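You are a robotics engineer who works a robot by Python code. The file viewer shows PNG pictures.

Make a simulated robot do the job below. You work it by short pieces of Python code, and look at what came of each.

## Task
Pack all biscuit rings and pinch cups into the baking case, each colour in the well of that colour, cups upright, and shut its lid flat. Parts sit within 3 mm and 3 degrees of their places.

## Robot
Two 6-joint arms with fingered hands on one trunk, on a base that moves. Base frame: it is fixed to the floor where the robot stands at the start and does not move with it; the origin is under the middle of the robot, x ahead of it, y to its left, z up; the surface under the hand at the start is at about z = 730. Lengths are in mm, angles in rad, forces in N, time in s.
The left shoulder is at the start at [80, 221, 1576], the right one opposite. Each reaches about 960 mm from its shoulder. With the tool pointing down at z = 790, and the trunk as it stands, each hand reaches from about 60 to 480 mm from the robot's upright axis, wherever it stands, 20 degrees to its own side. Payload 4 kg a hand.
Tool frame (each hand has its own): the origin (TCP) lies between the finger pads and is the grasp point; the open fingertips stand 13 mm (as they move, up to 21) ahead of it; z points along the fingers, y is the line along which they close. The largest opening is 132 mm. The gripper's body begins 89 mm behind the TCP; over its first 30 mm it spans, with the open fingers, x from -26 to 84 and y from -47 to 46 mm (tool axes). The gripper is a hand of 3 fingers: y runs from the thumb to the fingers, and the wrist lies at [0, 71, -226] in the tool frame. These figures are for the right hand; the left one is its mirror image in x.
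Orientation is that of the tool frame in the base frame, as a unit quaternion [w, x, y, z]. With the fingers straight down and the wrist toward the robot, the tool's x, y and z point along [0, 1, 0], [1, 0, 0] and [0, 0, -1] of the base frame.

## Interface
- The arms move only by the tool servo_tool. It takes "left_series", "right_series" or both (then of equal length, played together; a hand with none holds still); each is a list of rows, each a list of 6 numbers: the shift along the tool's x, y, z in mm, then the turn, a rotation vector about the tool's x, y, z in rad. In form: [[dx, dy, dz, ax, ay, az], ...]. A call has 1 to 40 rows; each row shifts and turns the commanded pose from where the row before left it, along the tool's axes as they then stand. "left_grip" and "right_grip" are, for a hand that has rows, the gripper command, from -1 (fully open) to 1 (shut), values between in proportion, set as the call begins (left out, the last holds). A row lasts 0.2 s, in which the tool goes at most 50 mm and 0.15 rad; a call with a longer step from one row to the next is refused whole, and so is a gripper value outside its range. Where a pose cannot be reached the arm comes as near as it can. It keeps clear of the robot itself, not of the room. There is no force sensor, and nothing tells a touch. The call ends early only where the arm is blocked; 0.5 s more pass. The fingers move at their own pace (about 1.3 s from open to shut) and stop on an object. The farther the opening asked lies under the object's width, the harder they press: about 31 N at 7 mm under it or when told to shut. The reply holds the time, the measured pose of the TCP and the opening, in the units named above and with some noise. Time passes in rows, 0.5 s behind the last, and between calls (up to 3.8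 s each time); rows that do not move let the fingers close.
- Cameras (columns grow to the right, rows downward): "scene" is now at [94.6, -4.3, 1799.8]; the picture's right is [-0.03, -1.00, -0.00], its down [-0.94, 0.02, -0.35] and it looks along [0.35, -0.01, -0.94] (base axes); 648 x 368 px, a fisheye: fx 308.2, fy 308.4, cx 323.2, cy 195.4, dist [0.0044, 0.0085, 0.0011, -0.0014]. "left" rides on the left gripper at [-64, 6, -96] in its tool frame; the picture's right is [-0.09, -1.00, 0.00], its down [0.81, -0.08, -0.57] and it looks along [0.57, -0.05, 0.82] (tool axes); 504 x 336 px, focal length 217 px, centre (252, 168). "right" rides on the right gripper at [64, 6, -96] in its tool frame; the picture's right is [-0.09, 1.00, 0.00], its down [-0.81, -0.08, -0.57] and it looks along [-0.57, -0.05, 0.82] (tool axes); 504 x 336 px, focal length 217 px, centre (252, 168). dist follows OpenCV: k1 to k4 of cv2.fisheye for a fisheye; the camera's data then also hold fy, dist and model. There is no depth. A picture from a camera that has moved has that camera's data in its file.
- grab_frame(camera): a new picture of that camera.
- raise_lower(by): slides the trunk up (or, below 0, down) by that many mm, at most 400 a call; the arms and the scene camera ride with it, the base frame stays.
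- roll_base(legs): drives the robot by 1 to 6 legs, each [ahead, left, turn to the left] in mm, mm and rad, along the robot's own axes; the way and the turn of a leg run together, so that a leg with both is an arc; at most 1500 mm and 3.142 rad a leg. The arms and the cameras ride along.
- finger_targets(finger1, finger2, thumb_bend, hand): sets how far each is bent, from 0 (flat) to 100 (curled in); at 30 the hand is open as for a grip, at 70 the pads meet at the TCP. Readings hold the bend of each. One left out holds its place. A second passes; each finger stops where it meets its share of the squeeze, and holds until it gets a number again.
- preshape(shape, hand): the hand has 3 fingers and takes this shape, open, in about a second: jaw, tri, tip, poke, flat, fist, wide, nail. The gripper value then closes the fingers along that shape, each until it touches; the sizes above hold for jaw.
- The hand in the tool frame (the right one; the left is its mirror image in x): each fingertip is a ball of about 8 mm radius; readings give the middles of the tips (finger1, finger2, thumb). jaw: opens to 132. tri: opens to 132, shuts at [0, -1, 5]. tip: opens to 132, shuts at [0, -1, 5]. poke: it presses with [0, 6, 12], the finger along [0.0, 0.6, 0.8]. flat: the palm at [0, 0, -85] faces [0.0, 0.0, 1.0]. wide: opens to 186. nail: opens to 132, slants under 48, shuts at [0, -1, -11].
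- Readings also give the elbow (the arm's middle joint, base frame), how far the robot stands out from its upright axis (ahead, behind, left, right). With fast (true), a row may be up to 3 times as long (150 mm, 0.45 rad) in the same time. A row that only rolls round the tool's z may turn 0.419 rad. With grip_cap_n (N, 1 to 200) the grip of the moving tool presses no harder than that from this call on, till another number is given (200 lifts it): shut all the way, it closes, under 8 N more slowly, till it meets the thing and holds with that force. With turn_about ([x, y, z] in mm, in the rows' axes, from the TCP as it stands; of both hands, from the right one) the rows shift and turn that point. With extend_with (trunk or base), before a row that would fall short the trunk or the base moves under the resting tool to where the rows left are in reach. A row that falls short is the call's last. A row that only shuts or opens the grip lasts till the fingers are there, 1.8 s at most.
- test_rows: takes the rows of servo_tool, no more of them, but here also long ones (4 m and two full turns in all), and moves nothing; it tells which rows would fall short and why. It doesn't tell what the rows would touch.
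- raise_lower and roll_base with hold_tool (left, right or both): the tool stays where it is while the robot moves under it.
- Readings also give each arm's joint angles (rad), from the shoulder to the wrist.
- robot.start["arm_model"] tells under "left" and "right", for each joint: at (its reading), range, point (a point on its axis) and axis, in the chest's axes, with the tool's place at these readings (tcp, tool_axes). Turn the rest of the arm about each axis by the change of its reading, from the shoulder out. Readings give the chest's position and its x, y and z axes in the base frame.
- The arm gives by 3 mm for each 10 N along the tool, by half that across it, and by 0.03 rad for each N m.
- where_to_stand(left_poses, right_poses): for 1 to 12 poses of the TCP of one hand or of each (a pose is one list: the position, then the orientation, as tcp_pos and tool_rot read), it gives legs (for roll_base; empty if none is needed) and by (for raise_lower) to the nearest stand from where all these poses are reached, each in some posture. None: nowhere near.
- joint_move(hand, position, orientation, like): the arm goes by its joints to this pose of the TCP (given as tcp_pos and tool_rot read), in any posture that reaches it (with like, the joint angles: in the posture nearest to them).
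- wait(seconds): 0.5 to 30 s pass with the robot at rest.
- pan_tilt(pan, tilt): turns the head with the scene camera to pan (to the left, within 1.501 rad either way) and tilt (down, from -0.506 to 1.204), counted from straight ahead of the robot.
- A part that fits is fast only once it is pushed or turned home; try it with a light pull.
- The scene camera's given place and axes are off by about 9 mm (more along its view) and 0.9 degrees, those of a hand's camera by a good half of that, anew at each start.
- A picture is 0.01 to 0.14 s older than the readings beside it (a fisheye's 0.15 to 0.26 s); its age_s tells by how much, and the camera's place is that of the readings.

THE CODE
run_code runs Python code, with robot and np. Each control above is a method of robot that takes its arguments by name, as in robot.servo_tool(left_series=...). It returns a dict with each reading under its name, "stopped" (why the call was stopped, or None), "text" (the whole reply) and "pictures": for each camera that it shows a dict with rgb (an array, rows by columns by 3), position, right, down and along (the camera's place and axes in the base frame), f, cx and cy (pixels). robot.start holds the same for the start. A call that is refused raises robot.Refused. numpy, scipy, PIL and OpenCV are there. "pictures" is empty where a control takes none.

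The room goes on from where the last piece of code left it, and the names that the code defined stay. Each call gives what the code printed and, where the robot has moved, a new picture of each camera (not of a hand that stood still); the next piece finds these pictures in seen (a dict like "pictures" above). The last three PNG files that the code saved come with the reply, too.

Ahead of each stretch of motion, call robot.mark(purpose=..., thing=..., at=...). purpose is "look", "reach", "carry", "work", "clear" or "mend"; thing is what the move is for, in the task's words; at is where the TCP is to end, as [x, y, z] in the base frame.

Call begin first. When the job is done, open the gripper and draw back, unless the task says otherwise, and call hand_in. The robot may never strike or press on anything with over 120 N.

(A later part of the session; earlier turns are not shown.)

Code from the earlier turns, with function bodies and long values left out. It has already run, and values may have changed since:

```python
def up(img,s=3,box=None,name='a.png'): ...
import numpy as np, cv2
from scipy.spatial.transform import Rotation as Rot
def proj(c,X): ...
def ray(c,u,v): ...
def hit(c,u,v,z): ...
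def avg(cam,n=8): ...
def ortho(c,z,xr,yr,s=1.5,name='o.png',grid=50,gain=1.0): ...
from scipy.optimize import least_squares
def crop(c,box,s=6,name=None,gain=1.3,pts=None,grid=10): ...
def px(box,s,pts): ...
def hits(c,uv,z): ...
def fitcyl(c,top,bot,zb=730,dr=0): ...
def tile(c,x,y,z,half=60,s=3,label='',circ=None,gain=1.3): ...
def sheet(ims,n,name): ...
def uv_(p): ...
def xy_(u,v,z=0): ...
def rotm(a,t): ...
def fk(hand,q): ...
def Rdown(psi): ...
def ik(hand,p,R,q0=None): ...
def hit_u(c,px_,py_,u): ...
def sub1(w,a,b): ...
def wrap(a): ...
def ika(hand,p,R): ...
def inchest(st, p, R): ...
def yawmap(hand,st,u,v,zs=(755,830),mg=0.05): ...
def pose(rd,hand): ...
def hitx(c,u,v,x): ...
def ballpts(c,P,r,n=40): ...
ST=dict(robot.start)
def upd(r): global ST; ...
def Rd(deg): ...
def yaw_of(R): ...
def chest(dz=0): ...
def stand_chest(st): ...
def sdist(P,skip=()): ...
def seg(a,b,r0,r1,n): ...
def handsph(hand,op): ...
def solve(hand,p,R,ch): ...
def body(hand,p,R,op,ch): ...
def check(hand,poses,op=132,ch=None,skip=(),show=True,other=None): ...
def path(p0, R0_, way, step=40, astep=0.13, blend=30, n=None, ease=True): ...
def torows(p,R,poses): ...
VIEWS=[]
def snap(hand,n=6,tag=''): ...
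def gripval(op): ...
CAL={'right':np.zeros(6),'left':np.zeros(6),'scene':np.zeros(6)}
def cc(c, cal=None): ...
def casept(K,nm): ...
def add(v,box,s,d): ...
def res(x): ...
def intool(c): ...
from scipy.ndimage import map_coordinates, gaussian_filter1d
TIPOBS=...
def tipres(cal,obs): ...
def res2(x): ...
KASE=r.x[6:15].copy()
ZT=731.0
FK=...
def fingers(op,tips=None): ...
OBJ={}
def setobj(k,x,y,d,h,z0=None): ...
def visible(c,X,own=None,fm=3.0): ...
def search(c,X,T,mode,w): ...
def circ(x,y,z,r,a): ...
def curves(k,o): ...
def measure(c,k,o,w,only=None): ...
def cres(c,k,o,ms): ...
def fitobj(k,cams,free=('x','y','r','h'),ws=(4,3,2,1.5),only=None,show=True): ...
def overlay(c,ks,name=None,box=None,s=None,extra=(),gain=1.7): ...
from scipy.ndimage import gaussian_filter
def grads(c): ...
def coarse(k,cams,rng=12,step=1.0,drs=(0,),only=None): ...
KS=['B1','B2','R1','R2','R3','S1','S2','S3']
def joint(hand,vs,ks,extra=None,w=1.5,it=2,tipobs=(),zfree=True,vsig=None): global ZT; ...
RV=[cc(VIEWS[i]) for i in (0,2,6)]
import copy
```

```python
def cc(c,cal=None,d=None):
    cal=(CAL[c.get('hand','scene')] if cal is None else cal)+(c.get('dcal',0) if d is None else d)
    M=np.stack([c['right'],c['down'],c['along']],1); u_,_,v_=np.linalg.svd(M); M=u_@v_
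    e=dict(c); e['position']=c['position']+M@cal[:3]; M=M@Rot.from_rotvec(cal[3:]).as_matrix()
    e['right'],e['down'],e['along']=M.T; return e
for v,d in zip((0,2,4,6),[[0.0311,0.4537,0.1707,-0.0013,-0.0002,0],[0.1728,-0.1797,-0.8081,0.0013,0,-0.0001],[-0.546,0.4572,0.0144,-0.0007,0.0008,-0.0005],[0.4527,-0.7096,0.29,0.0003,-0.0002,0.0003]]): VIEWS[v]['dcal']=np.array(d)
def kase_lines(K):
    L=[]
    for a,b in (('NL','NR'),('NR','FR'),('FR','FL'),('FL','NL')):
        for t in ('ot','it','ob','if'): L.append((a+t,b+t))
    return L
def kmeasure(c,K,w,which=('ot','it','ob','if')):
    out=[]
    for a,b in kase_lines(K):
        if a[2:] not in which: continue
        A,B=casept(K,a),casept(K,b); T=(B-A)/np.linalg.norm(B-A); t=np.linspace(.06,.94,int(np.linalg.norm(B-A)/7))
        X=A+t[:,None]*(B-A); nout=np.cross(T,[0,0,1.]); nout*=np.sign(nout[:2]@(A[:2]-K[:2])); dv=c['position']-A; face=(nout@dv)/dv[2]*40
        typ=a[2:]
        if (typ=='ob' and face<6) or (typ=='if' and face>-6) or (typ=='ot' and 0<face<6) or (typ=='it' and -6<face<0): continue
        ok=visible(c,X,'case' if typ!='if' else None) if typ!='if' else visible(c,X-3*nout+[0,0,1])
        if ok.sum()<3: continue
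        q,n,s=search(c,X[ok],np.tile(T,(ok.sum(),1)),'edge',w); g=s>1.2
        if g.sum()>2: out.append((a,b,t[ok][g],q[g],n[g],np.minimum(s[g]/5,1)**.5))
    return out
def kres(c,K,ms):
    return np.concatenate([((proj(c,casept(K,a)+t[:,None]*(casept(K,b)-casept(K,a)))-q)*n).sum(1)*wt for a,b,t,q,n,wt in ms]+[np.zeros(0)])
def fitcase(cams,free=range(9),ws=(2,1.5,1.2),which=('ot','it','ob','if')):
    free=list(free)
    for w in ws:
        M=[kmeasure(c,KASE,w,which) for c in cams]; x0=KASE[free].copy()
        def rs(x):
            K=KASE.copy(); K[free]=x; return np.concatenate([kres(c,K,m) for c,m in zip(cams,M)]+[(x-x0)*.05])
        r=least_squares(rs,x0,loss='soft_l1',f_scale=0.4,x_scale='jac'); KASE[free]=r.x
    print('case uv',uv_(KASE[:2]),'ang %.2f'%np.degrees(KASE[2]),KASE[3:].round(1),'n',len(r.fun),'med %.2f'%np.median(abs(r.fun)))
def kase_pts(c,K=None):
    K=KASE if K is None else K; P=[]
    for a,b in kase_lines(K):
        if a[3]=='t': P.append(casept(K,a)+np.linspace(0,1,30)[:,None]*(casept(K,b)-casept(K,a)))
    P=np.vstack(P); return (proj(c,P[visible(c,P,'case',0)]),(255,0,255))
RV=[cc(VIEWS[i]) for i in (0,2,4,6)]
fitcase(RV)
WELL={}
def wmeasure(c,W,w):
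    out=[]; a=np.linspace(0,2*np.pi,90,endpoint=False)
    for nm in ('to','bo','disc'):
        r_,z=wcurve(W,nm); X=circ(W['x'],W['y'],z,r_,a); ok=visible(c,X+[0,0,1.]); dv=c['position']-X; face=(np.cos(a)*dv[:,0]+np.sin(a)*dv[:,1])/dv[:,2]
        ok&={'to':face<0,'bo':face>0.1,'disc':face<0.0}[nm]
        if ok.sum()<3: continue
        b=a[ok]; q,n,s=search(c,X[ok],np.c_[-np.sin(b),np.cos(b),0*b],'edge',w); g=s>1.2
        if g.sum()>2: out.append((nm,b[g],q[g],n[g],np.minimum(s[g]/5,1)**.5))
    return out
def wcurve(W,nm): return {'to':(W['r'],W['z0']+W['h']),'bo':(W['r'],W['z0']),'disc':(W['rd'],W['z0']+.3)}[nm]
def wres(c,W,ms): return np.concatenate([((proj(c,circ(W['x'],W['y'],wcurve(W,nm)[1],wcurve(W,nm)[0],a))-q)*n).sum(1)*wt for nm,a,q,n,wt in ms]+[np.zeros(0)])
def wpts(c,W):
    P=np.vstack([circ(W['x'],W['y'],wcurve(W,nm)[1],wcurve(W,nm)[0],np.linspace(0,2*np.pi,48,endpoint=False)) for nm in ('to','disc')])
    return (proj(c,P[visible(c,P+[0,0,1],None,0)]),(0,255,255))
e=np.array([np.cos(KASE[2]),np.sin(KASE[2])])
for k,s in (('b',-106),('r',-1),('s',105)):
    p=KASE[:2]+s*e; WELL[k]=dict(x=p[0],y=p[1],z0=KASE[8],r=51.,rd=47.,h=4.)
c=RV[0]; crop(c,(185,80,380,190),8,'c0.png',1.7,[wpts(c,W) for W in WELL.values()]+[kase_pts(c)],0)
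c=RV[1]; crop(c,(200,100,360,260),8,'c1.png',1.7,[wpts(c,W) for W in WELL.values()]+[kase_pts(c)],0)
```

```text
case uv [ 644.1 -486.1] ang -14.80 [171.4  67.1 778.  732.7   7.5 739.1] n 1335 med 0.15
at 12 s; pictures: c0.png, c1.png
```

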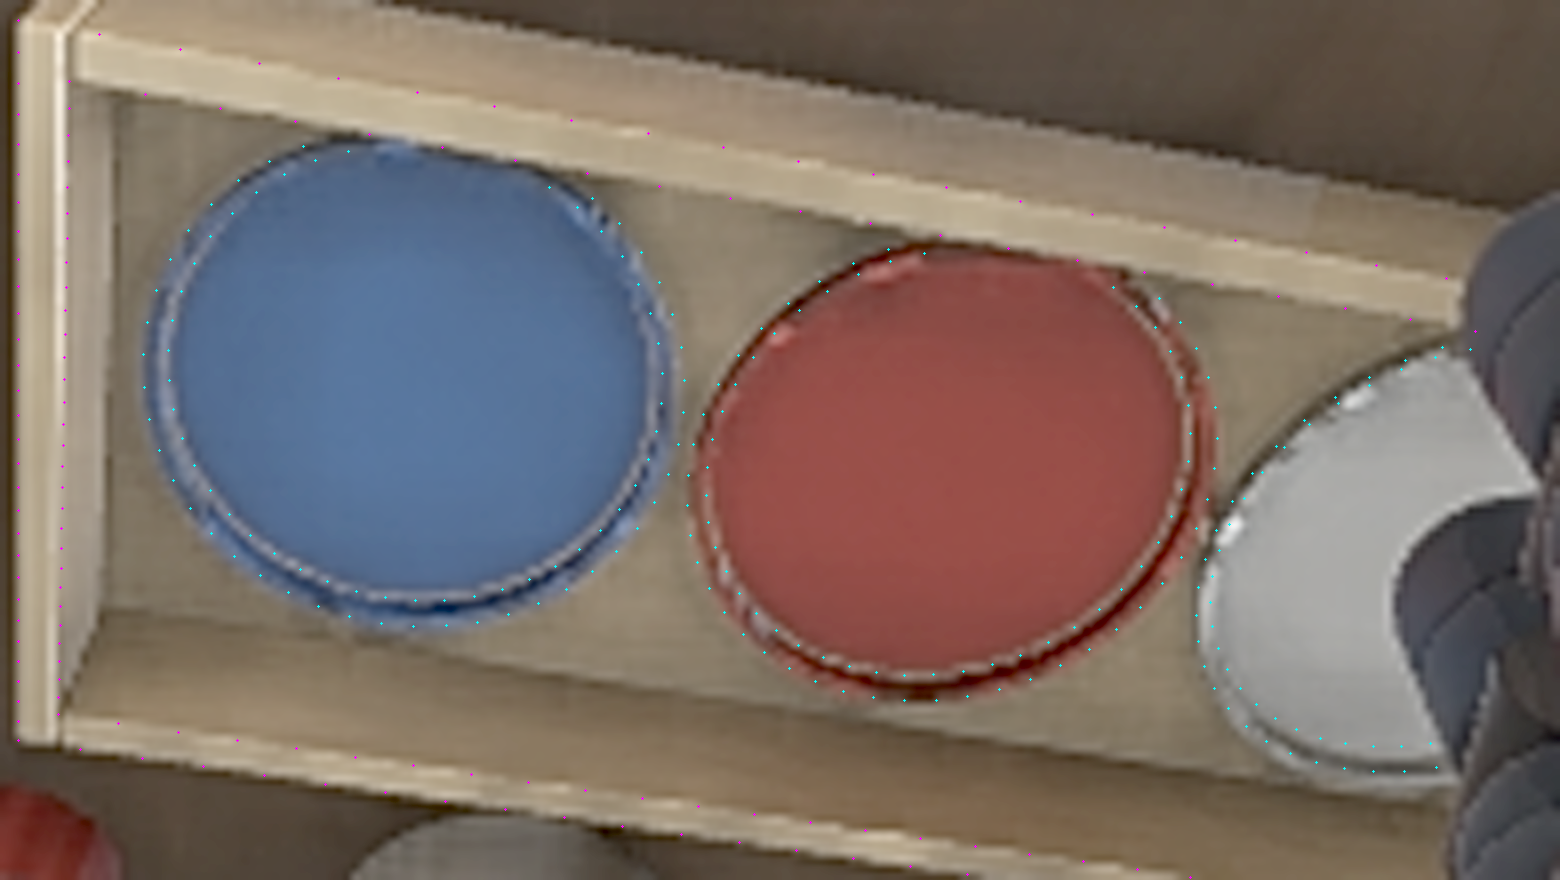

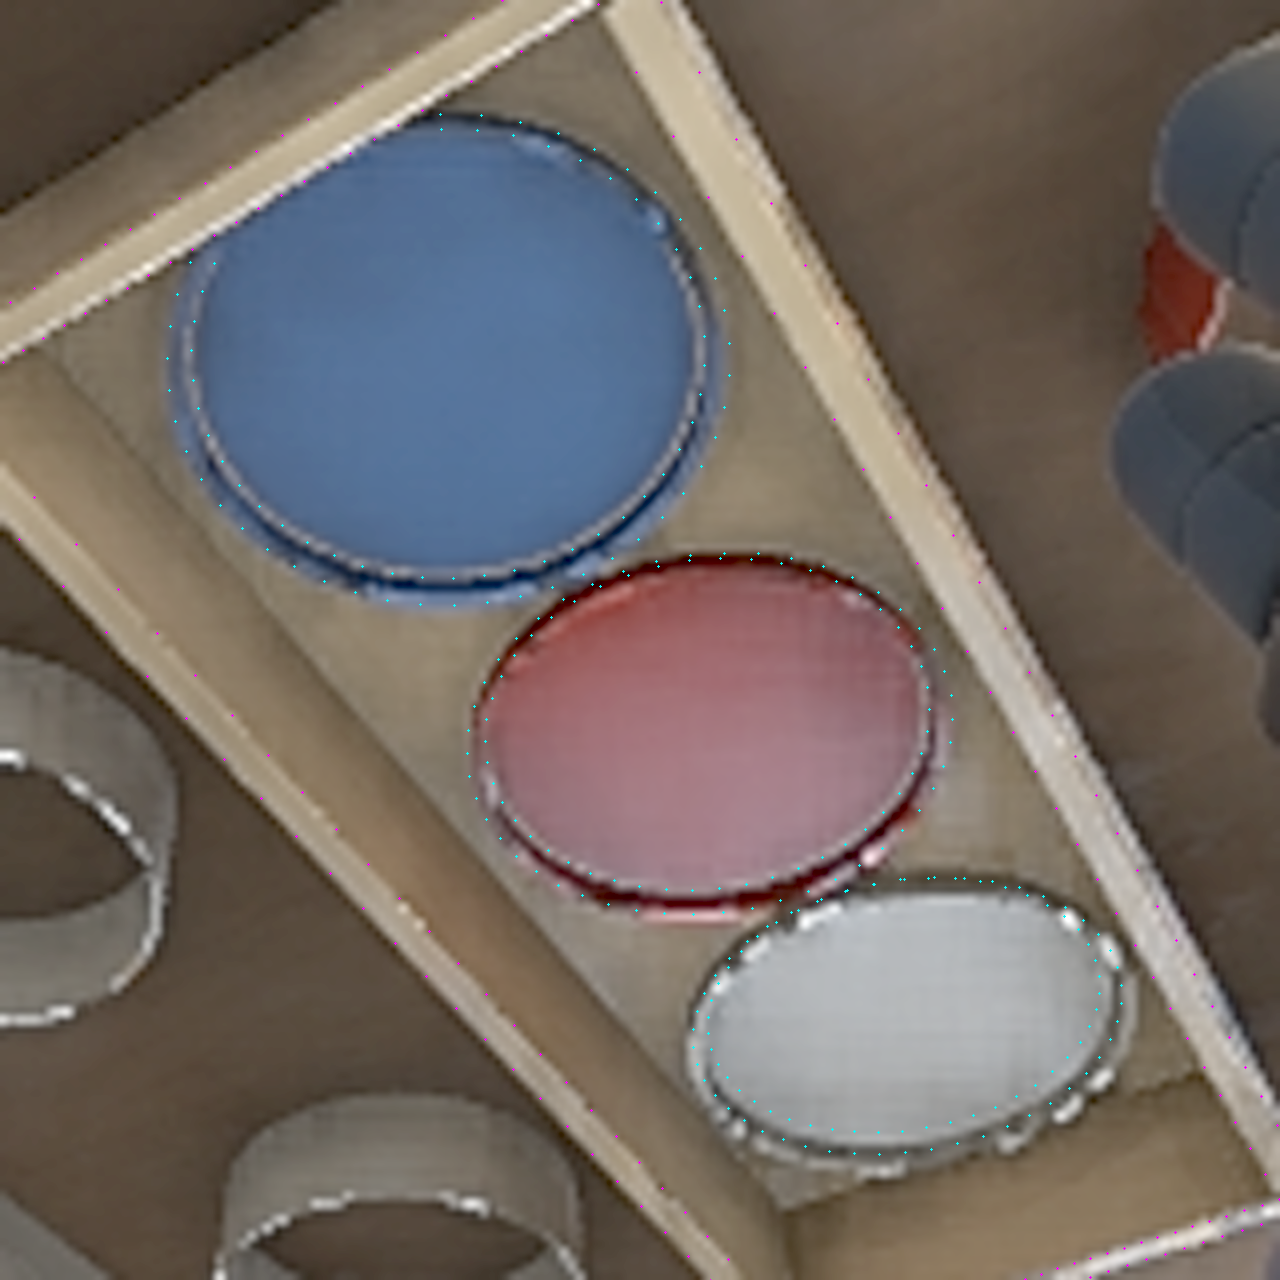

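```python
def fitwell(k,cams,free=('x','y','r','h','rd'),ws=(1.5,1.2,1.0)):
    W=WELL[k]
    for w in ws:
        M=[wmeasure(c,W,w) for c in cams]; x0=np.array([W[f] for f in free])
        def rs(x):
            WW=dict(W); WW.update(zip(free,x)); return np.concatenate([wres(c,WW,m) for c,m in zip(cams,M)]+[(x-x0)*.05])
        r=least_squares(rs,x0,loss='soft_l1',f_scale=0.4); W.update(zip(free,map(float,r.x)))
    q=rotm([0,0,1],-KASE[2])[:2,:2]@(np.array([W['x'],W['y']])-KASE[:2])
    print('well',k,'uv',uv_([W['x'],W['y']]),'in case',q.round(1),'r %.1f h %.1f rd %.1f z0 %.1f'%(W['r'],W['h'],W['rd'],W['z0']),'med %.2f'%np.median(abs(r.fun)))
WELL['s'].update(r=53.5,rd=49,h=5); WELL['r'].update(r=50.5,rd=46,h=5); WELL['b'].update(r=51,rd=46.5,h=5)
for k in WELL: fitwell(k,RV); fitwell(k,RV,free=('x','y','r','h','rd','z0'))
c=RV[0]; crop(c,(185,80,380,190),8,'c0.png',1.7,[wpts(c,W) for W in WELL.values()],0)
c=RV[1]; crop(c,(200,100,360,260),8,'c1.png',1.7,[wpts(c,W) for W in WELL.values()],0)
```

```text
well b uv [ 538. -486.] in case [-106.1   -0.3] r 50.1 h 6.8 rd 47.4 z0 739.1 med 0.19
well b uv [ 537.4 -485.9] in case [-106.7   -0.1] r 49.8 h 6.3 rd 47.0 z0 740.5 med 0.13
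well r uv [ 643.4 -486.3] in case [-0.7 -0.2] r 49.4 h 4.4 rd 47.9 z0 739.1 med 0.27
well r uv [ 642.5 -486.1] in case [-1.6  0. ] r 49.6 h 3.0 rd 47.2 z0 740.8 med 0.16
well s uv [ 752.6 -486.8] in case [108.5  -0.3] r 53.4 h 2.8 rd 49.3 z0 739.1 med 0.19
well s uv [ 752.7 -486.6] in case [108.5  -0.1] r 52.9 h 3.1 rd 49.4 z0 738.9 med 0.17
at 12 s; pictures: c0.png, c1.png
```

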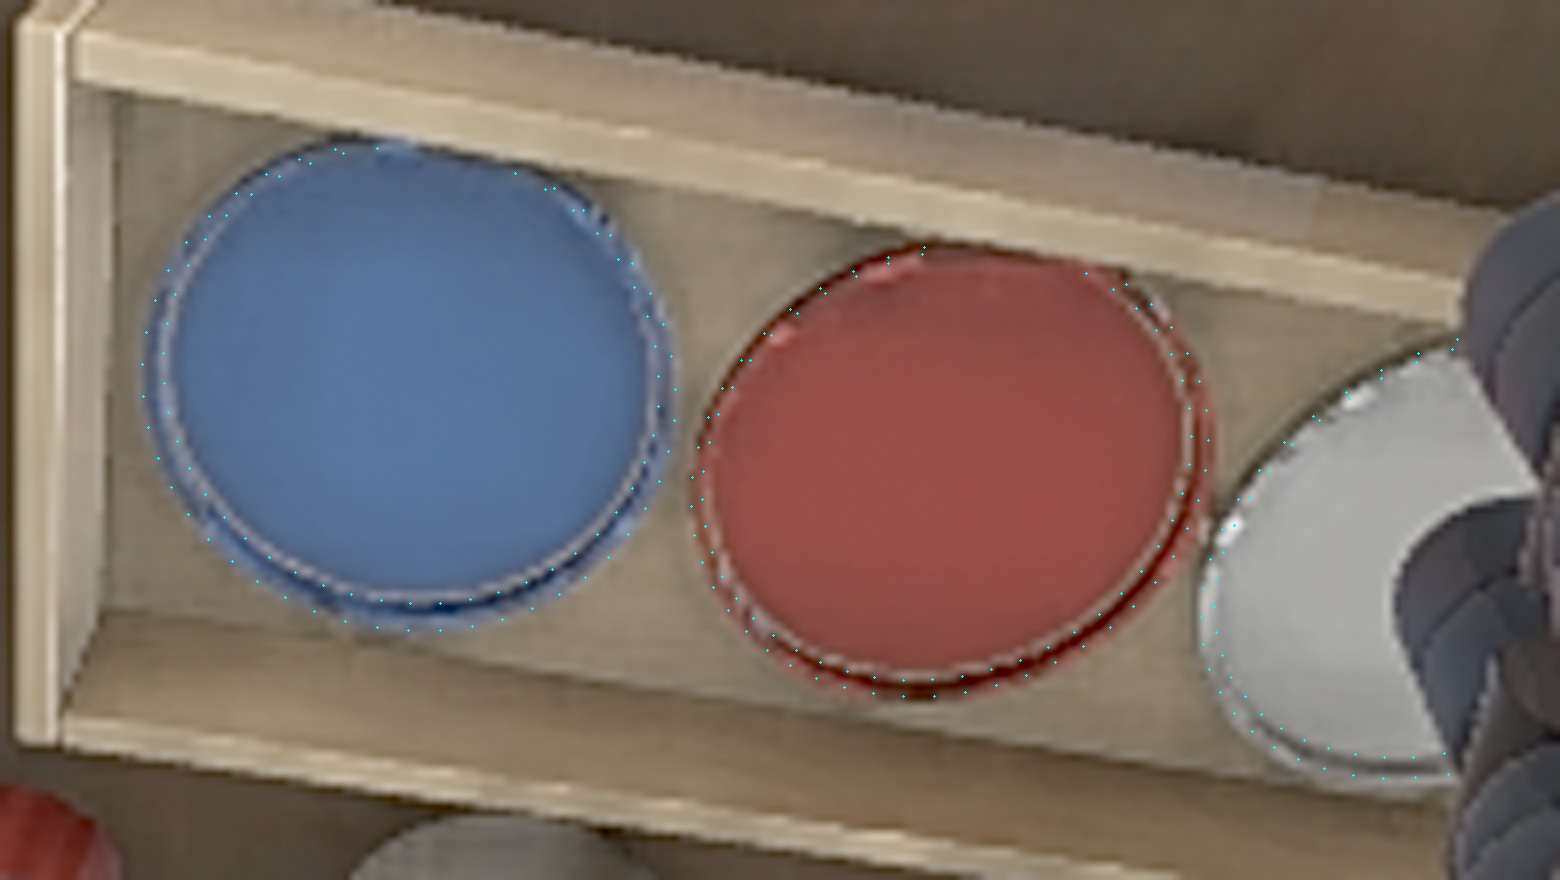

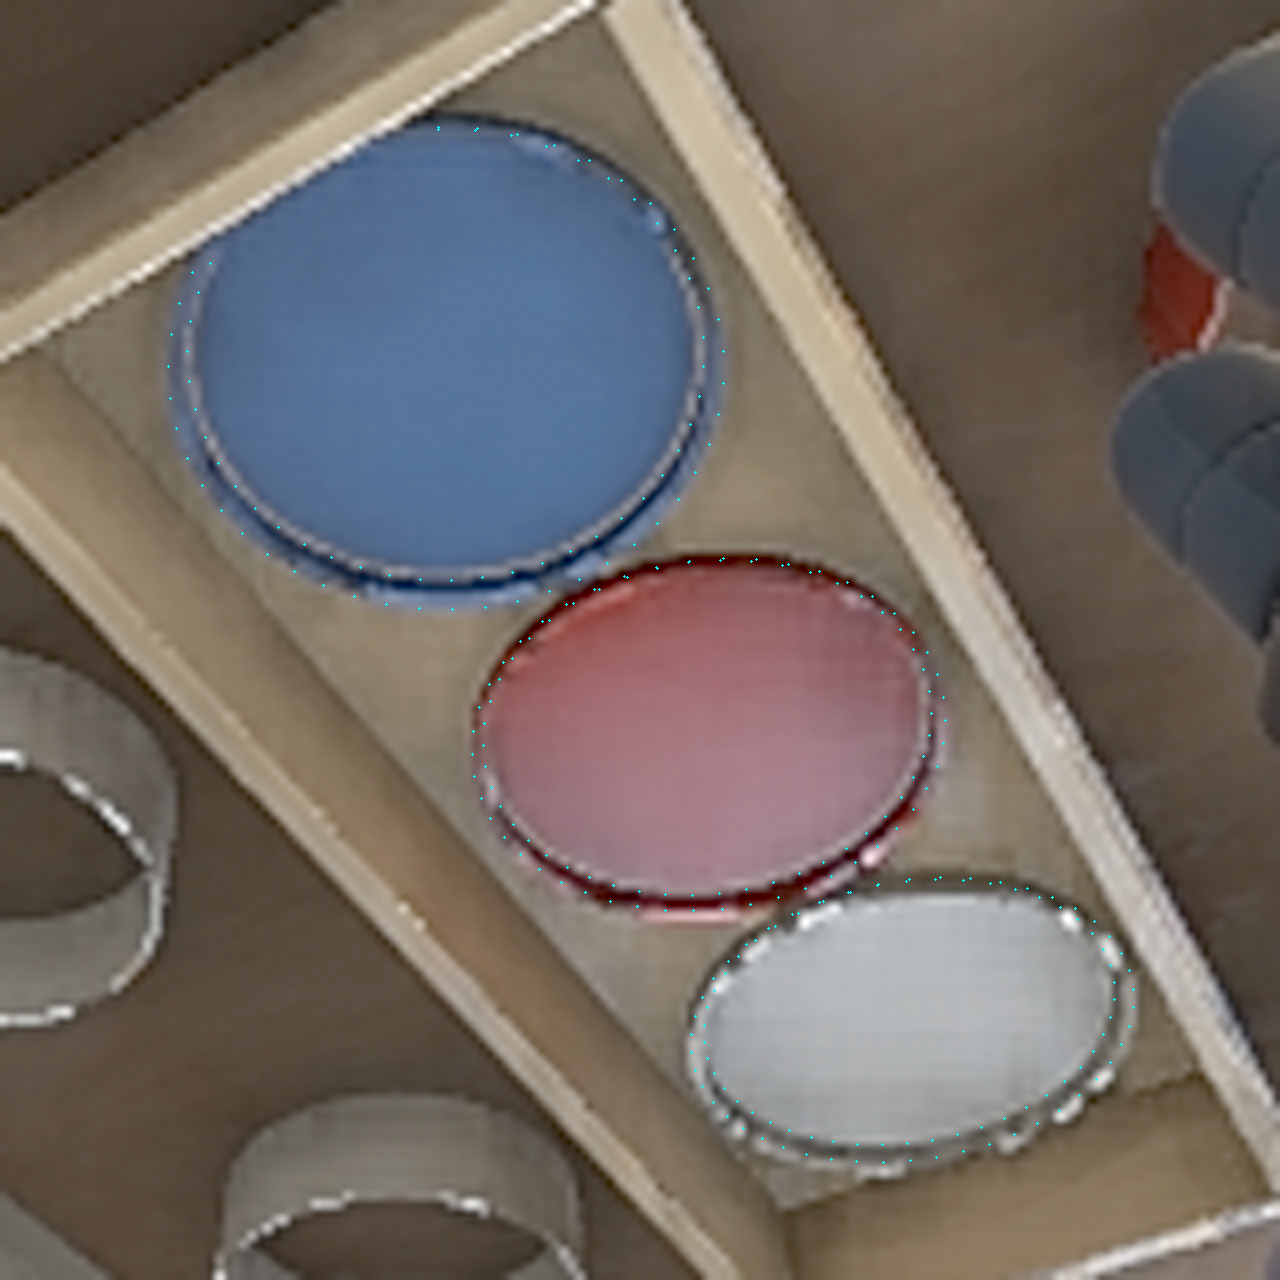

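```python
for k in WELL: WELL[k].update(h=6.0,z0=739.8)
for k,s in (('b',-106.5),('r',-1.0),('s',108.3)):
    p=KASE[:2]+s*np.array([np.cos(KASE[2]),np.sin(KASE[2])]); WELL[k].update(x=p[0],y=p[1])
WELL['b'].update(r=50,rd=47.3); WELL['r'].update(r=49.5,rd=46.8); WELL['s'].update(r=52.4,rd=49.6)
Wb=np.array([WELL['b']['x'],WELL['b']['y'],0])
for dz in (0,30,60,100):
    print(dz,[(ps,[round(solve('right',Wb+[0,0,z],Rd(ps),chest(dz))[1],2) for z in (770,815)]) for ps in (38,42,50,60,128,133,138)])
def local_clear(hand,p,R,op,skip=(),tips=None,extra=()):
    # clearance of fingers to case walls, other pieces and low furniture
    F=fingers(op,tips); F=np.vstack([F,handsph(hand,op)[-11:]]); P=F[:,:3]@R.T+p; rad=F[:,3]; out={}
    cx,cy,a,hl,hw,zt,zb,tw,zf=KASE; Q=(P-[cx,cy,0])@rotm([0,0,1],-a).T
    for nm,lo,hi in (('near',(-hl,-hw),(-hl+tw,hw)),('far',(hl-tw,-hw),(hl,hw)),('rside',(-hl,-hw),(hl,-hw+tw)),('lside',(-hl,hw-tw),(hl,hw))):
        d=np.maximum(np.r_[lo,zb]-Q,Q-np.r_[hi,zt]); out[nm]=(np.linalg.norm(np.maximum(d,0),axis=1)+np.minimum(d.max(1),0)-rad).min()
    for k,o in OBJ.items():
        if k in skip: continue
        rr=np.hypot(P[:,0]-o['x'],P[:,1]-o['y']); d=np.c_[rr-o['r'],P[:,2]-o['z0']-o['h']]
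        out[k]=(np.linalg.norm(np.maximum(d,0),axis=1)+np.minimum(d.max(1),0)-rad).min()
    for k,d in sdist(P,('table',)).items(): out[k]=(d-rad).min()
    return [(k,round(float(v),1)) for k,v in sorted(out.items(),key=lambda t:t[1])[:3]]
for ps in (35,38,41,44,47,50,128,131,134,137):
    print(ps,local_clear('right',Wb+[0,0,739.8+30.5-5+5],Rd(ps),92+2,skip=('B1',)))
```

```text
0 [(38, [np.float64(0.03), np.float64(-0.06)]), (42, [np.float64(0.07), np.float64(-0.03)]), (50, [np.float64(0.14), np.float64(0.05)]), (60, [np.float64(0.24), np.float64(0.15)]), (128, [np.float64(0.2), np.float64(0.17)]), (133, [np.float64(0.1), np.float64(0.07)]), (138, [np.float64(-0.01), np.float64(-0.02)])]
30 [(38, [np.float64(0.1), np.float64(-0.0)]), (42, [np.float64(0.13), np.float64(0.04)]), (50, [np.float64(0.21), np.float64(0.11)]), (60, [np.float64(0.3), np.float64(0.21)]), (128, [np.float64(0.22), np.float64(0.19)]), (133, [np.float64(0.11), np.float64(0.09)]), (138, [np.float64(-0.0), np.float64(-0.01)])]
60 [(38, [np.float64(0.17), np.float64(0.06)]), (42, [np.float64(0.2), np.float64(0.1)]), (50, [np.float64(0.27), np.float64(0.17)]), (60, [np.float64(0.37), np.float64(0.27)]), (128, [np.float64(0.24), np.float64(0.21)]), (133, [np.float64(0.13), np.float64(0.1)]), (138, [np.float64(0.01), np.float64(-0.01)])]
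100 [(38, [np.float64(0.27), np.float64(0.15)]), (42, [np.float64(0.3), np.float64(0.19)]), (50, [np.float64(0.37), np.float64(0.26)]), (60, [np.float64(0.47), np.float64(0.36)]), (128, [np.float64(0.28), np.float64(0.24)]), (133, [np.float64(0.15), np.float64(0.12)]), (138, [np.float64(0.02), np.float64(0.01)])]
35 [('near', -0.1), ('lside', 6.6), ('rside', 16.1)]
38 [('near', 1.7), ('lside', 4.5), ('rside', 13.6)]
41 [('lside', 2.5), ('near', 3.7), ('rside', 11.2)]
44 [('lside', 0.7), ('near', 5.7), ('rside', 9.0)]
47 [('lside', -1.0), ('rside', 6.9), ('near', 7.9)]
50 [('lside', -2.5), ('rside', 4.9), ('near', 10.2)]
128 [('lside', -3.2), ('near', 2.3), ('rside', 3.9)]
131 [('lside', -1.8), ('near', 0.3), ('rside', 5.9)]
134 [('near', -1.5), ('lside', -0.2), ('rside', 7.9)]
137 [('near', -3.1), ('lside', 1.5), ('rside', 10.0)]
at 12 s; pictures: none, as the robot has not moved
```

```python
MOUNT={}
def camM(c): return np.stack([c['right'],c['down'],c['along']],1)
d=intool(VIEWS[6]); MOUNT['right']=(d['position'].copy(),camM(d))
print(MOUNT['right'][0],[intool(VIEWS[v])['position'].round(1) for v in (0,2,4)])
def toolfrom(c):
    t,M=MOUNT[c['hand']]; R=camM(c)@M.T; return c['position']-R@t,R
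EST={'right':toolfrom(cc(VIEWS[6])),'left':pose(ST,'left')}
OP={'right':108,'left':132}
def plan(hand,way,**kw): return path(*EST[hand],way,**kw)
def run(hand,poses,op=None,cap=None,grip=None,tail=0):
    rows=torows(*EST[hand],poses)+[[0.]*6]*tail; kw={hand+'_series':rows}
    if op is not None: kw[hand+'_grip']=gripval(op); OP[hand]=op
    if grip is not None: kw[hand+'_grip']=grip
    if cap is not None: kw['grip_cap_n']=cap
    r=upd(robot.servo_tool(**kw))
    if poses: EST[hand]=poses[-1]
    p,R=pose(ST,hand); e=p-EST[hand][0]; er=Rot.from_matrix(R@EST[hand][1].T).as_rotvec()
    print(hand,'t %.1f'%ST['clock'],'at',uv_(p),'yaw %.1f'%yaw_of(R),'read-plan',e.round(1),er.round(3),'op',ST[hand+'_opening'],'chest z',ST['chest position'][2])
    ln=[l for l in r['text'].split('\n') if ':' not in l or 'short' in l or 'block' in l]
    if ln: print(ln)
    return r
def reach_ok(hand,poses):
    t=robot.test_rows(**{hand+'_series':torows(*EST[hand],poses)})['text'].split('\n')[0]; print(t); return t.startswith('every')
def yoff(r): return ((r+8)-np.sqrt((r+8)**2-144)-1)/2
def grasp_pose(k,psi,depth):
    o=OBJ[k]; R=Rd(psi); return np.array([o['x'],o['y'],o['z0']+o['h']-depth+5])-R[:,1]*yoff(o['r']),R
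def L3(p): return [round(float(x),1) for x in p]
gp,gR=grasp_pose('B1',80,5.5)
P=plan('right',[(gp+[0,0,35],gR),(gp,gR)],step=30,blend=15)
check('right',P,108); print(local_clear('right',gp,gR,108,('B1',)))
if reach_ok('right',P):
    robot.mark(purpose='reach',thing='largest blue pinch cup',at=L3(gp))
    run('right',P)
    c=snap('right',tag='atB1')
    overlay(cc(c),['B1'],'c0.png',(0,0,504,336),3)
```

```text
[  62.80710036    8.02580327 -102.3821723 ] [array([  62.4,    6.7, -101.8]), array([  64.1,    7.5, -102.3]), array([  63.3,    7.8, -103.1])]
right n 8 joint margin 0.20 max step 0.11 [('table', (19, 7)), ('rwall', (150, 7)), ('redtool', (213, 7)), ('block', (222, 5)), ('yeltool', (292, 7))]
[('R2', 28.8), ('near', 83.6), ('lside', 83.8)]
every row is in reach
right t 14.1 at [ 356.8 -492.8  761.1] yaw 80.1 read-plan [ 0.1  1.4 -1.2] [ 0.005 -0.003  0.002] op 107.5 chest z 1298.3
view 8 right atB1 tcp [ 356.8 -492.8  761.1] yaw 80.1 tilt [0.0032 0.0054] op 107.5 cam in tool [ 64.    6.1 -95.1]
at 14 s; pictures: scene, right, c0.png
```

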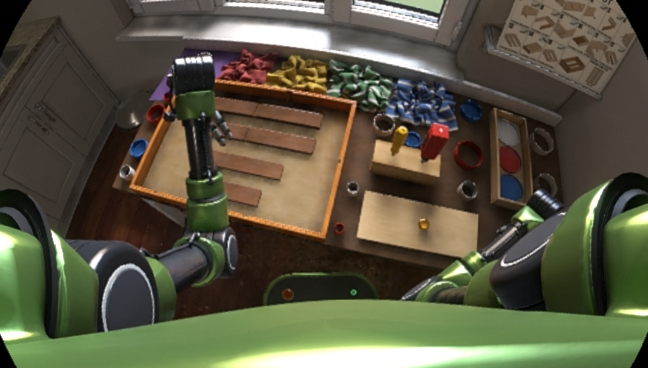

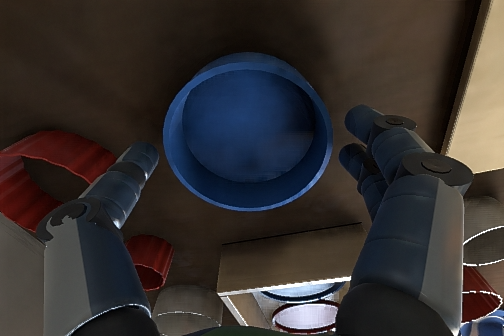

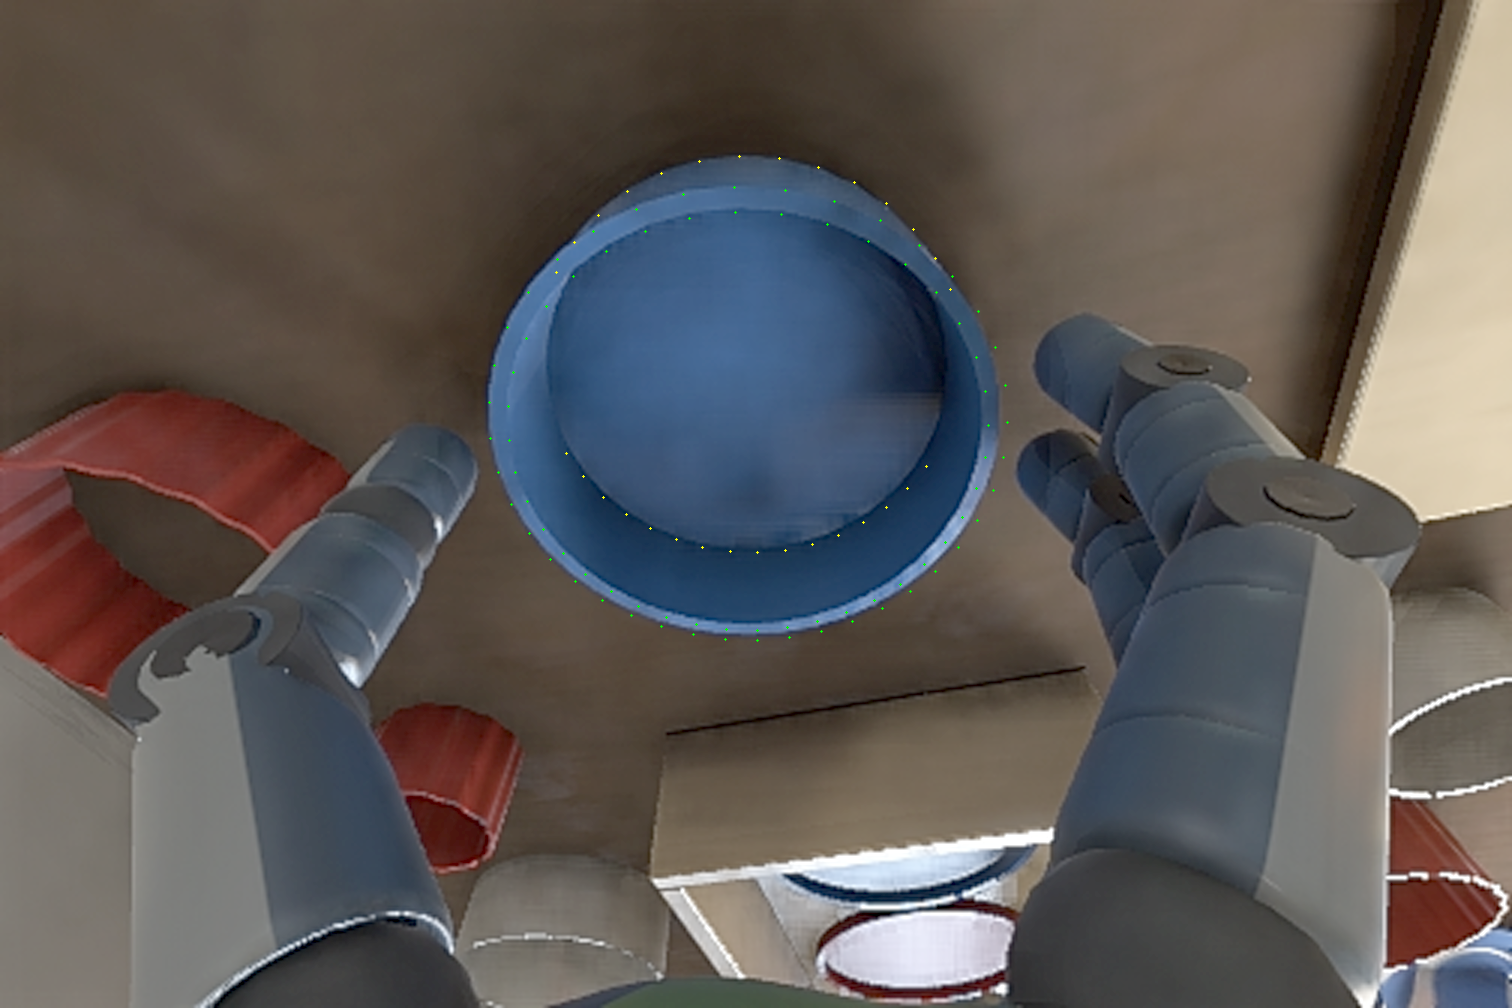

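```python
import copy
SIG=np.repeat((0.6,0.0012),3)
def register(c,ks,case=True,ws=(3,2,1.3),sig=SIG,wells=(),show=True):
    # small correction of one view's pose against known landmarks
    d=np.array(c.get('dcal',np.zeros(6)),float)
    for w in ws:
        e=cc(c,d=d); M={k:measure(e,k,OBJ[k],w) for k in ks}; MK=kmeasure(e,KASE,w) if case else []
        MW={k:wmeasure(e,WELL[k],min(w,1.5)) for k in wells}
        def rs(x):
            e=cc(c,d=x); return np.concatenate([cres(e,k,OBJ[k],M[k]) for k in ks]+[kres(e,KASE,MK)]+[wres(e,WELL[k],MW[k]) for k in wells]+[x/sig*0.6])
        r=least_squares(rs,d,loss='soft_l1',f_scale=0.4,x_scale=sig); d=r.x
    c['dcal']=d
    if show: print('registered',d.round(4),'n',len(r.fun),'med %.2f'%np.median(abs(r.fun)))
    return cc(c)
def bundle(vs,ks,hand='right',w=1.3,it=2,case=True,calfree=True,kfree=range(9)):
    global ZT
    kfree=list(kfree) if case else []
    for _ in range(it):
        cams=[cc(VIEWS[v]) for v in vs]; M={(v,k):measure(c,k,OBJ[k],w) for v,c in zip(vs,cams) for k in ks}
        MK={v:(kmeasure(c,KASE,w) if case else []) for v,c in zip(vs,cams)}
        no=7+4*len(ks); nb=no+len(kfree)
        x0=np.r_[CAL[hand],0,np.concatenate([[OBJ[k][f] for f in 'xyrh'] for k in ks]),KASE[kfree],np.concatenate([VIEWS[v].get('dcal',np.zeros(6)) for v in vs])]
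        def un(x):
            K=KASE.copy(); K[kfree]=x[no:nb]
            return {k:dict(OBJ[k],x=x[7+4*i],y=x[8+4*i],r=x[9+4*i],h=x[10+4*i],z0=OBJ[k]['z0']+x[6]) for i,k in enumerate(ks)},K
        def rs(x):
            O,K=un(x); out=[]
            for j,v in enumerate(vs):
                c=cc(VIEWS[v],x[:6],x[nb+6*j:nb+6*j+6]); out+=[cres(c,k,O[k],M[v,k]) for k in ks if M[v,k]]+[kres(c,K,MK[v])]
            out.append((x[nb:].reshape(-1,6)/SIG).ravel()*0.8)
            return np.concatenate(out+[(x[:6]-x0[:6])/np.repeat((1.5,0.004) if calfree else (1e-2,1e-5),3),(x[6:nb]-x0[6:nb])*0.02])
        r=least_squares(rs,x0,loss='soft_l1',f_scale=0.5,x_scale='jac',max_nfev=20)
        CAL[hand]=r.x[:6].copy(); O,K=un(r.x); KASE[:]=K; ZT+=r.x[6]
        for k in OBJ:
            if k in O: OBJ[k].update(O[k])
            else: OBJ[k]['z0']+=r.x[6]
        for j,v in enumerate(vs): VIEWS[v]['dcal']=r.x[nb+6*j:nb+6*j+6].copy()
    print('cal',CAL[hand].round(4),'ZT %.1f'%ZT,'med %.3f'%np.median(abs(r.fun))); print(r.x[nb:].reshape(-1,6).round(4))
    for k in ks: o=OBJ[k]; print(k,'uv',uv_([o['x'],o['y']]),'d %.1f h %.1f t %.1f'%(2*o['r'],o['h'],o['t']))
    print('case uv',uv_(KASE[:2]),'ang %.2f'%np.degrees(KASE[2]),KASE[3:].round(1))
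register(VIEWS[8],['B1','R2','R3','S3'],sig=SIG*2)
bundle([0,2,4,6,8],KS)
def fitmount(hand,obs,vs):
    # mount: turn and shift from the readings of all views, shift then refined on the tips' outlines
    T=[intool(VIEWS[v]) for v in vs]; M=Rot.from_matrix([camM(t) for t in T]).mean().as_matrix(); t0=np.mean([t['position'] for t in T],0)
    def rs(t):
        out=[]
        for v,i,pts in obs:
            c=dict(VIEWS[v],position=t,right=M[:,0],down=M[:,1],along=M[:,2])
            for q in pts: rr=ray(c,*q); w=VIEWS[v]['tips'][i]-t; out.append(np.linalg.norm(w-rr*(w@rr))-8)
        return np.array(out)
    r=least_squares(rs,t0); print('mount by readings',t0.round(1),'by tips',r.x.round(1),rs(r.x).std().round(2)); return t0,r.x,M
t0,t1,M=fitmount('right',TIPOBS,[0,2,4,6,8])
MOUNT['right']=(t1,M)
e=cc(VIEWS[8]); p,R=toolfrom(e); o=OBJ['B1']
print('tool',p.round(1),'read',pose(ST,'right')[0],'B1 top in tool',(R.T@(np.array([o['x'],o['y'],o['z0']+o['h']])-p)).round(1))
```

```text
registered [ 0.9213  1.3229 -1.5047  0.0019 -0.0012 -0.0004] n 430 med 0.17
cal [ 1.3874  4.6987 -5.4188 -0.0087  0.0004 -0.0118] ZT 729.6 med 0.129
[[ 0.1202  0.6401 -0.1347 -0.0002 -0.0001  0.0002]
 [ 0.1008 -0.2853 -0.5256  0.0007 -0.0001  0.0002]
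 [-0.7263  0.118   0.395  -0.0014  0.0008 -0.0006]
 [ 0.2328 -0.8879  0.6917  0.0003  0.      0.0003]
 [-0.0337  0.0677 -0.2718  0.0001 -0.0004 -0.0002]]
B1 uv [ 356.3 -493.6] d 92.8 h 30.6 t 3.2
B2 uv [ 796.9 -340. ] d 79.8 h 26.0 t 3.1
R1 uv [ 612.4 -327.4] d 91.9 h 29.8 t 1.4
R2 uv [ 363.3 -632.8] d 80.7 h 29.8 t 1.4
R3 uv [ 461.8 -627.3] d 48.0 h 29.7 t 1.4
S1 uv [ 761.9 -638.1] d 97.4 h 29.3 t 1.4
S2 uv [ 580.1 -633.9] d 86.3 h 29.6 t 1.4
S3 uv [ 489.4 -327.8] d 53.8 h 29.9 t 1.4
case uv [ 645.7 -485.3] ang -14.75 [172.7  67.6 776.  730.3   7.5 736.8]
mount by readings [  64.1    8.3 -102.2] by tips [  62.7    7.4 -103.7] 0.46
tool [ 220.5 -566.6  759.8] read [ 221.1 -566.8  761.1] B1 top in tool [-0.3 -0.8 -0.4]
at 14 s; pictures: none, as the robot has not moved
```

```python
EST['right']=toolfrom(cc(VIEWS[8]))
run('right',[],grip=1.0,cap=10,tail=1); OP['right']=92
print(ST['right_fingertips'],ST['right_bend'])
c=snap('right',tag='B1 gripped'); e=register(c,['R2','R3','S3'])
fitobj('B1',[e],free=('x','y','z0'),ws=(3,2,1.3))
p,R=toolfrom(e); o=OBJ['B1']
print('tool',p.round(1),'B1 top in tool',(R.T@(np.array([o['x'],o['y'],o['z0']+o['h']])-p)).round(1))
ct=dict(c,position=MOUNT['right'][0],right=MOUNT['right'][1][:,0],down=MOUNT['right'][1][:,1],along=MOUNT['right'][1][:,2])
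overlay(e,['B1'],'c0.png',(60,30,480,260),3,extra=[(ballpts(ct,t,8),(255,0,0)) for t in c['tips']],gain=2.2)
```

```text
right t 15.7 at [ 356.8 -492.7  761. ] yaw 80.4 read-plan [ 0.6 -0.1  1.2] [ 0.001 -0.     0.001] op 84.7 chest z 1298.3
[[11.7, 52.0, 5.2], [-12.7, 53.2, 4.6], [0.0, -50.5, 3.7]] [43.0, 43.0, 46.0]
view 9 right B1 gripped tcp [ 356.8 -492.7  761. ] yaw 80.4 tilt [0.0013 0.0059] op 84.7 cam in tool [ 64.1   6.3 -95. ]
registered [-0.1054  0.1125  0.0876 -0.0004 -0.0007  0.0002] n 202 med 0.20
B1 xy 221.5 -566.3 uv [ 357.1 -492.2] d 92.8 h 30.6 z0 729.5 t 3.2 n 216 med 0.12
tool [ 220.7 -566.7  759.4] B1 top in tool [-0.5  0.7 -0.7]
at 16 s; pictures: scene, right, c0.png
```

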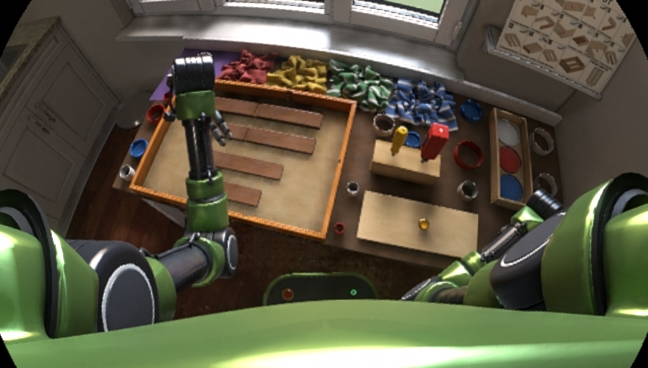

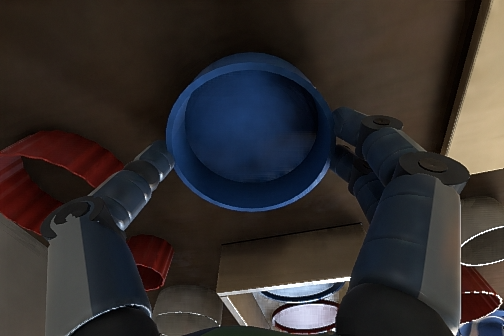

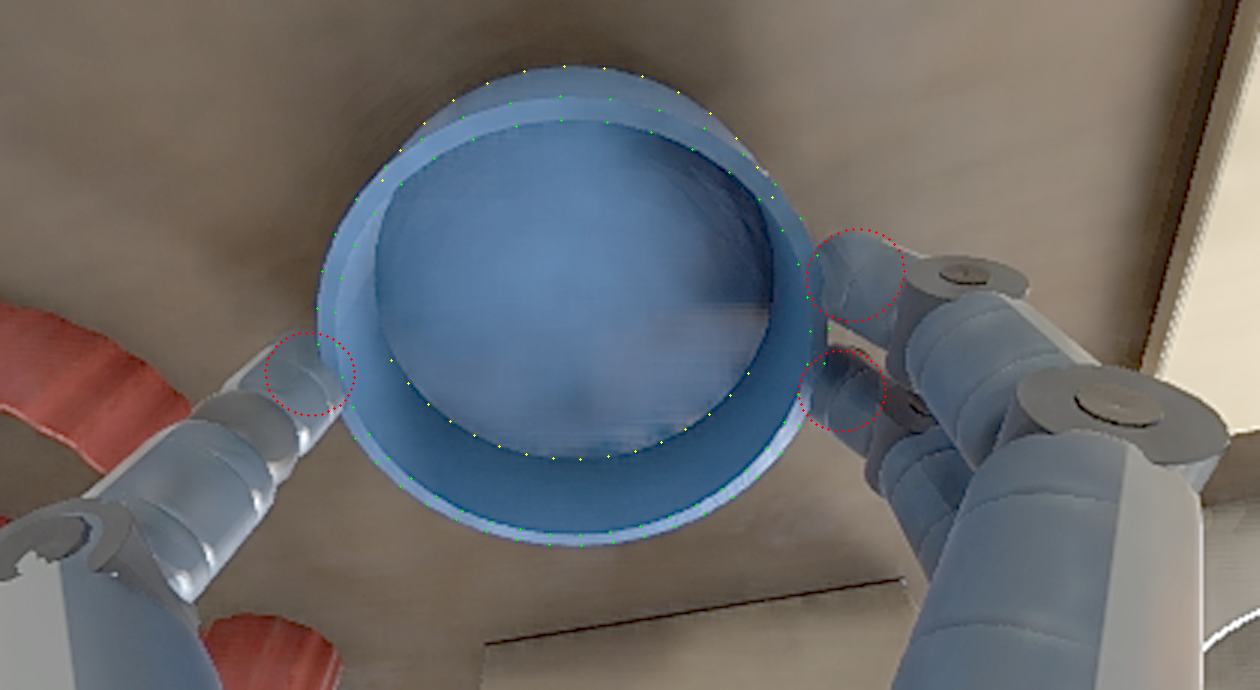

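```python
HELD={}
def hold(hand,k,e):
    p,R=toolfrom(e); o=OBJ[k]; HELD[hand]=dict(k=k,b=R.T@(np.array([o['x'],o['y'],o['z0']])-p),ax=R.T@np.array([0,0,1.]))
    print('held',k,'bottom in tool',HELD[hand]['b'].round(1),'axis',HELD[hand]['ax'].round(3))
def sync(hand,tp):
    if hand in HELD: H=HELD[hand]; b=tp[0]+tp[1]@H['b']; OBJ[H['k']].update(x=b[0],y=b[1],z0=b[2])
def put_pose(hand,xyz,psi,level=True):
    H=HELD[hand]; R=Rd(psi)
    if level:
        a=R@H['ax']; R=Rot.from_rotvec(np.cross(a,[0,0,1.])).as_matrix()@R
    return np.asarray(xyz,float)-R@H['b'],R
def inhand(hand,c,show=True,ws=(4,3,2,1.3)):
    # pose of the held piece from this view
    H=HELD[hand]; k=H['k']; e=cc(c); tp=toolfrom(e); sync(hand,tp); o=OBJ[k]
    t=dict(c); t['objs']={k:o}; t['kase']=KASE+np.r_[5000,np.zeros(8)]
    e2=register(t,[k],case=False,ws=ws,sig=np.repeat((4,0.03),3),show=show); p,R=toolfrom(e2)
    H['b']=R.T@(np.array([o['x'],o['y'],o['z0']])-p); H['ax']=R.T@np.array([0,0,1.])
    print('in hand',k,'bottom',H['b'].round(1),'axis',H['ax'].round(3)); im=overlay(e2,[k]); sync(hand,tp); return im
hold('right','B1',e)
RV=[cc(VIEWS[i]) for i in (0,2,4,6)]
for k,s in (('b',-107.3),('r',-1.0),('s',109.1)):
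    p=KASE[:2]+s*np.array([np.cos(KASE[2]),np.sin(KASE[2])]); WELL[k].update(x=p[0],y=p[1],z0=738.0,r=WELL[k]['r']+.4,rd=WELL[k]['rd']+.3)
    fitwell(k,RV,free=('x','y','r','rd'),ws=(1.0,1.0))
EST['right']=toolfrom(e)
hp,hR=put_pose('right',[WELL['b']['x'],WELL['b']['y'],784],52)
p0=EST['right'][0]
P=plan('right',[(p0+[0,0,62],Rd(76)),(hp+[0,0,8],hR),(hp,hR)],step=30,blend=22)
check('right',P,92); print([uv_(p) for p,_ in P])
if reach_ok('right',P):
    robot.mark(purpose='carry',thing='largest blue pinch cup',at=L3(hp-[0,0,46]))
    run('right',P)
    c=snap('right',tag='B1 hover'); sync('right',toolfrom(cc(c)))
    e=register(c,['S2','R1','S3']); im=inhand('right',c)
    overlay(e,['B1'],'c0.png',(0,0,504,336),3,extra=[kase_pts(e)]+[wpts(e,W) for W in WELL.values()])
```

```text
held B1 bottom in tool [-0.5  0.6 29.9] axis [ 0.     0.004 -1.   ]
well b uv [ 538.2 -485.2] in case [-107.5   -0.2] r 50.3 h 6.0 rd 47.4 z0 738.0 med 0.12
well r uv [ 644.6 -485.4] in case [-1.1 -0.1] r 50.2 h 6.0 rd 47.7 z0 738.0 med 0.14
well s uv [ 753.7 -485.8] in case [108.   -0.2] r 53.6 h 6.0 rd 49.0 z0 738.0 med 0.12
right n 12 joint margin 0.06 max step 0.09 [('table', (22, 0)), ('redtool', (128, 11)), ('rwall', (155, 0)), ('ledge', (160, 11)), ('board', (179, 11))]
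[array([ 356.5, -492.8,  764.9]), array([ 356.5, -492.8,  781.2]), array([ 357.1, -492.8,  805.9]), array([ 369.1, -492.3,  820.1]), array([ 393.8, -491.3,  821.5]), array([ 419.9, -490.2,  821.6]), array([ 446. , -489.2,  821.7]), array([ 472.2, -488.1,  821.7]), array([ 498.3, -487. ,  821.8]), array([ 522.7, -486. ,  821.1]), array([ 536.8, -485.5,  818.9]), array([ 537.3, -485.5,  813.9])]
every row is in reach
right t 18.6 at [ 537.3 -487.5  815.9] yaw 51.6 read-plan [-0.5 -2.   2. ] [ 0.001  0.001 -0.007] op 83.9 chest z 1297.4
view 10 right B1 hover tcp [ 537.3 -487.5  815.9] yaw 51.6 tilt [0.0018 0.0036] op 83.9 cam in tool [ 65.2   7.5 -95.1]
registered [ 0.607   0.3452  0.0945 -0.0001 -0.0014  0.0002] n 319 med 0.13
registered [ 0.2691 -0.3125 -0.009  -0.0046  0.0018  0.0001] n 212 med 0.14
in hand B1 bottom [-0.5  0.5 29.9] axis [-0.002  0.005 -1.   ]
at 19 s; pictures: scene, right, c0.png
```

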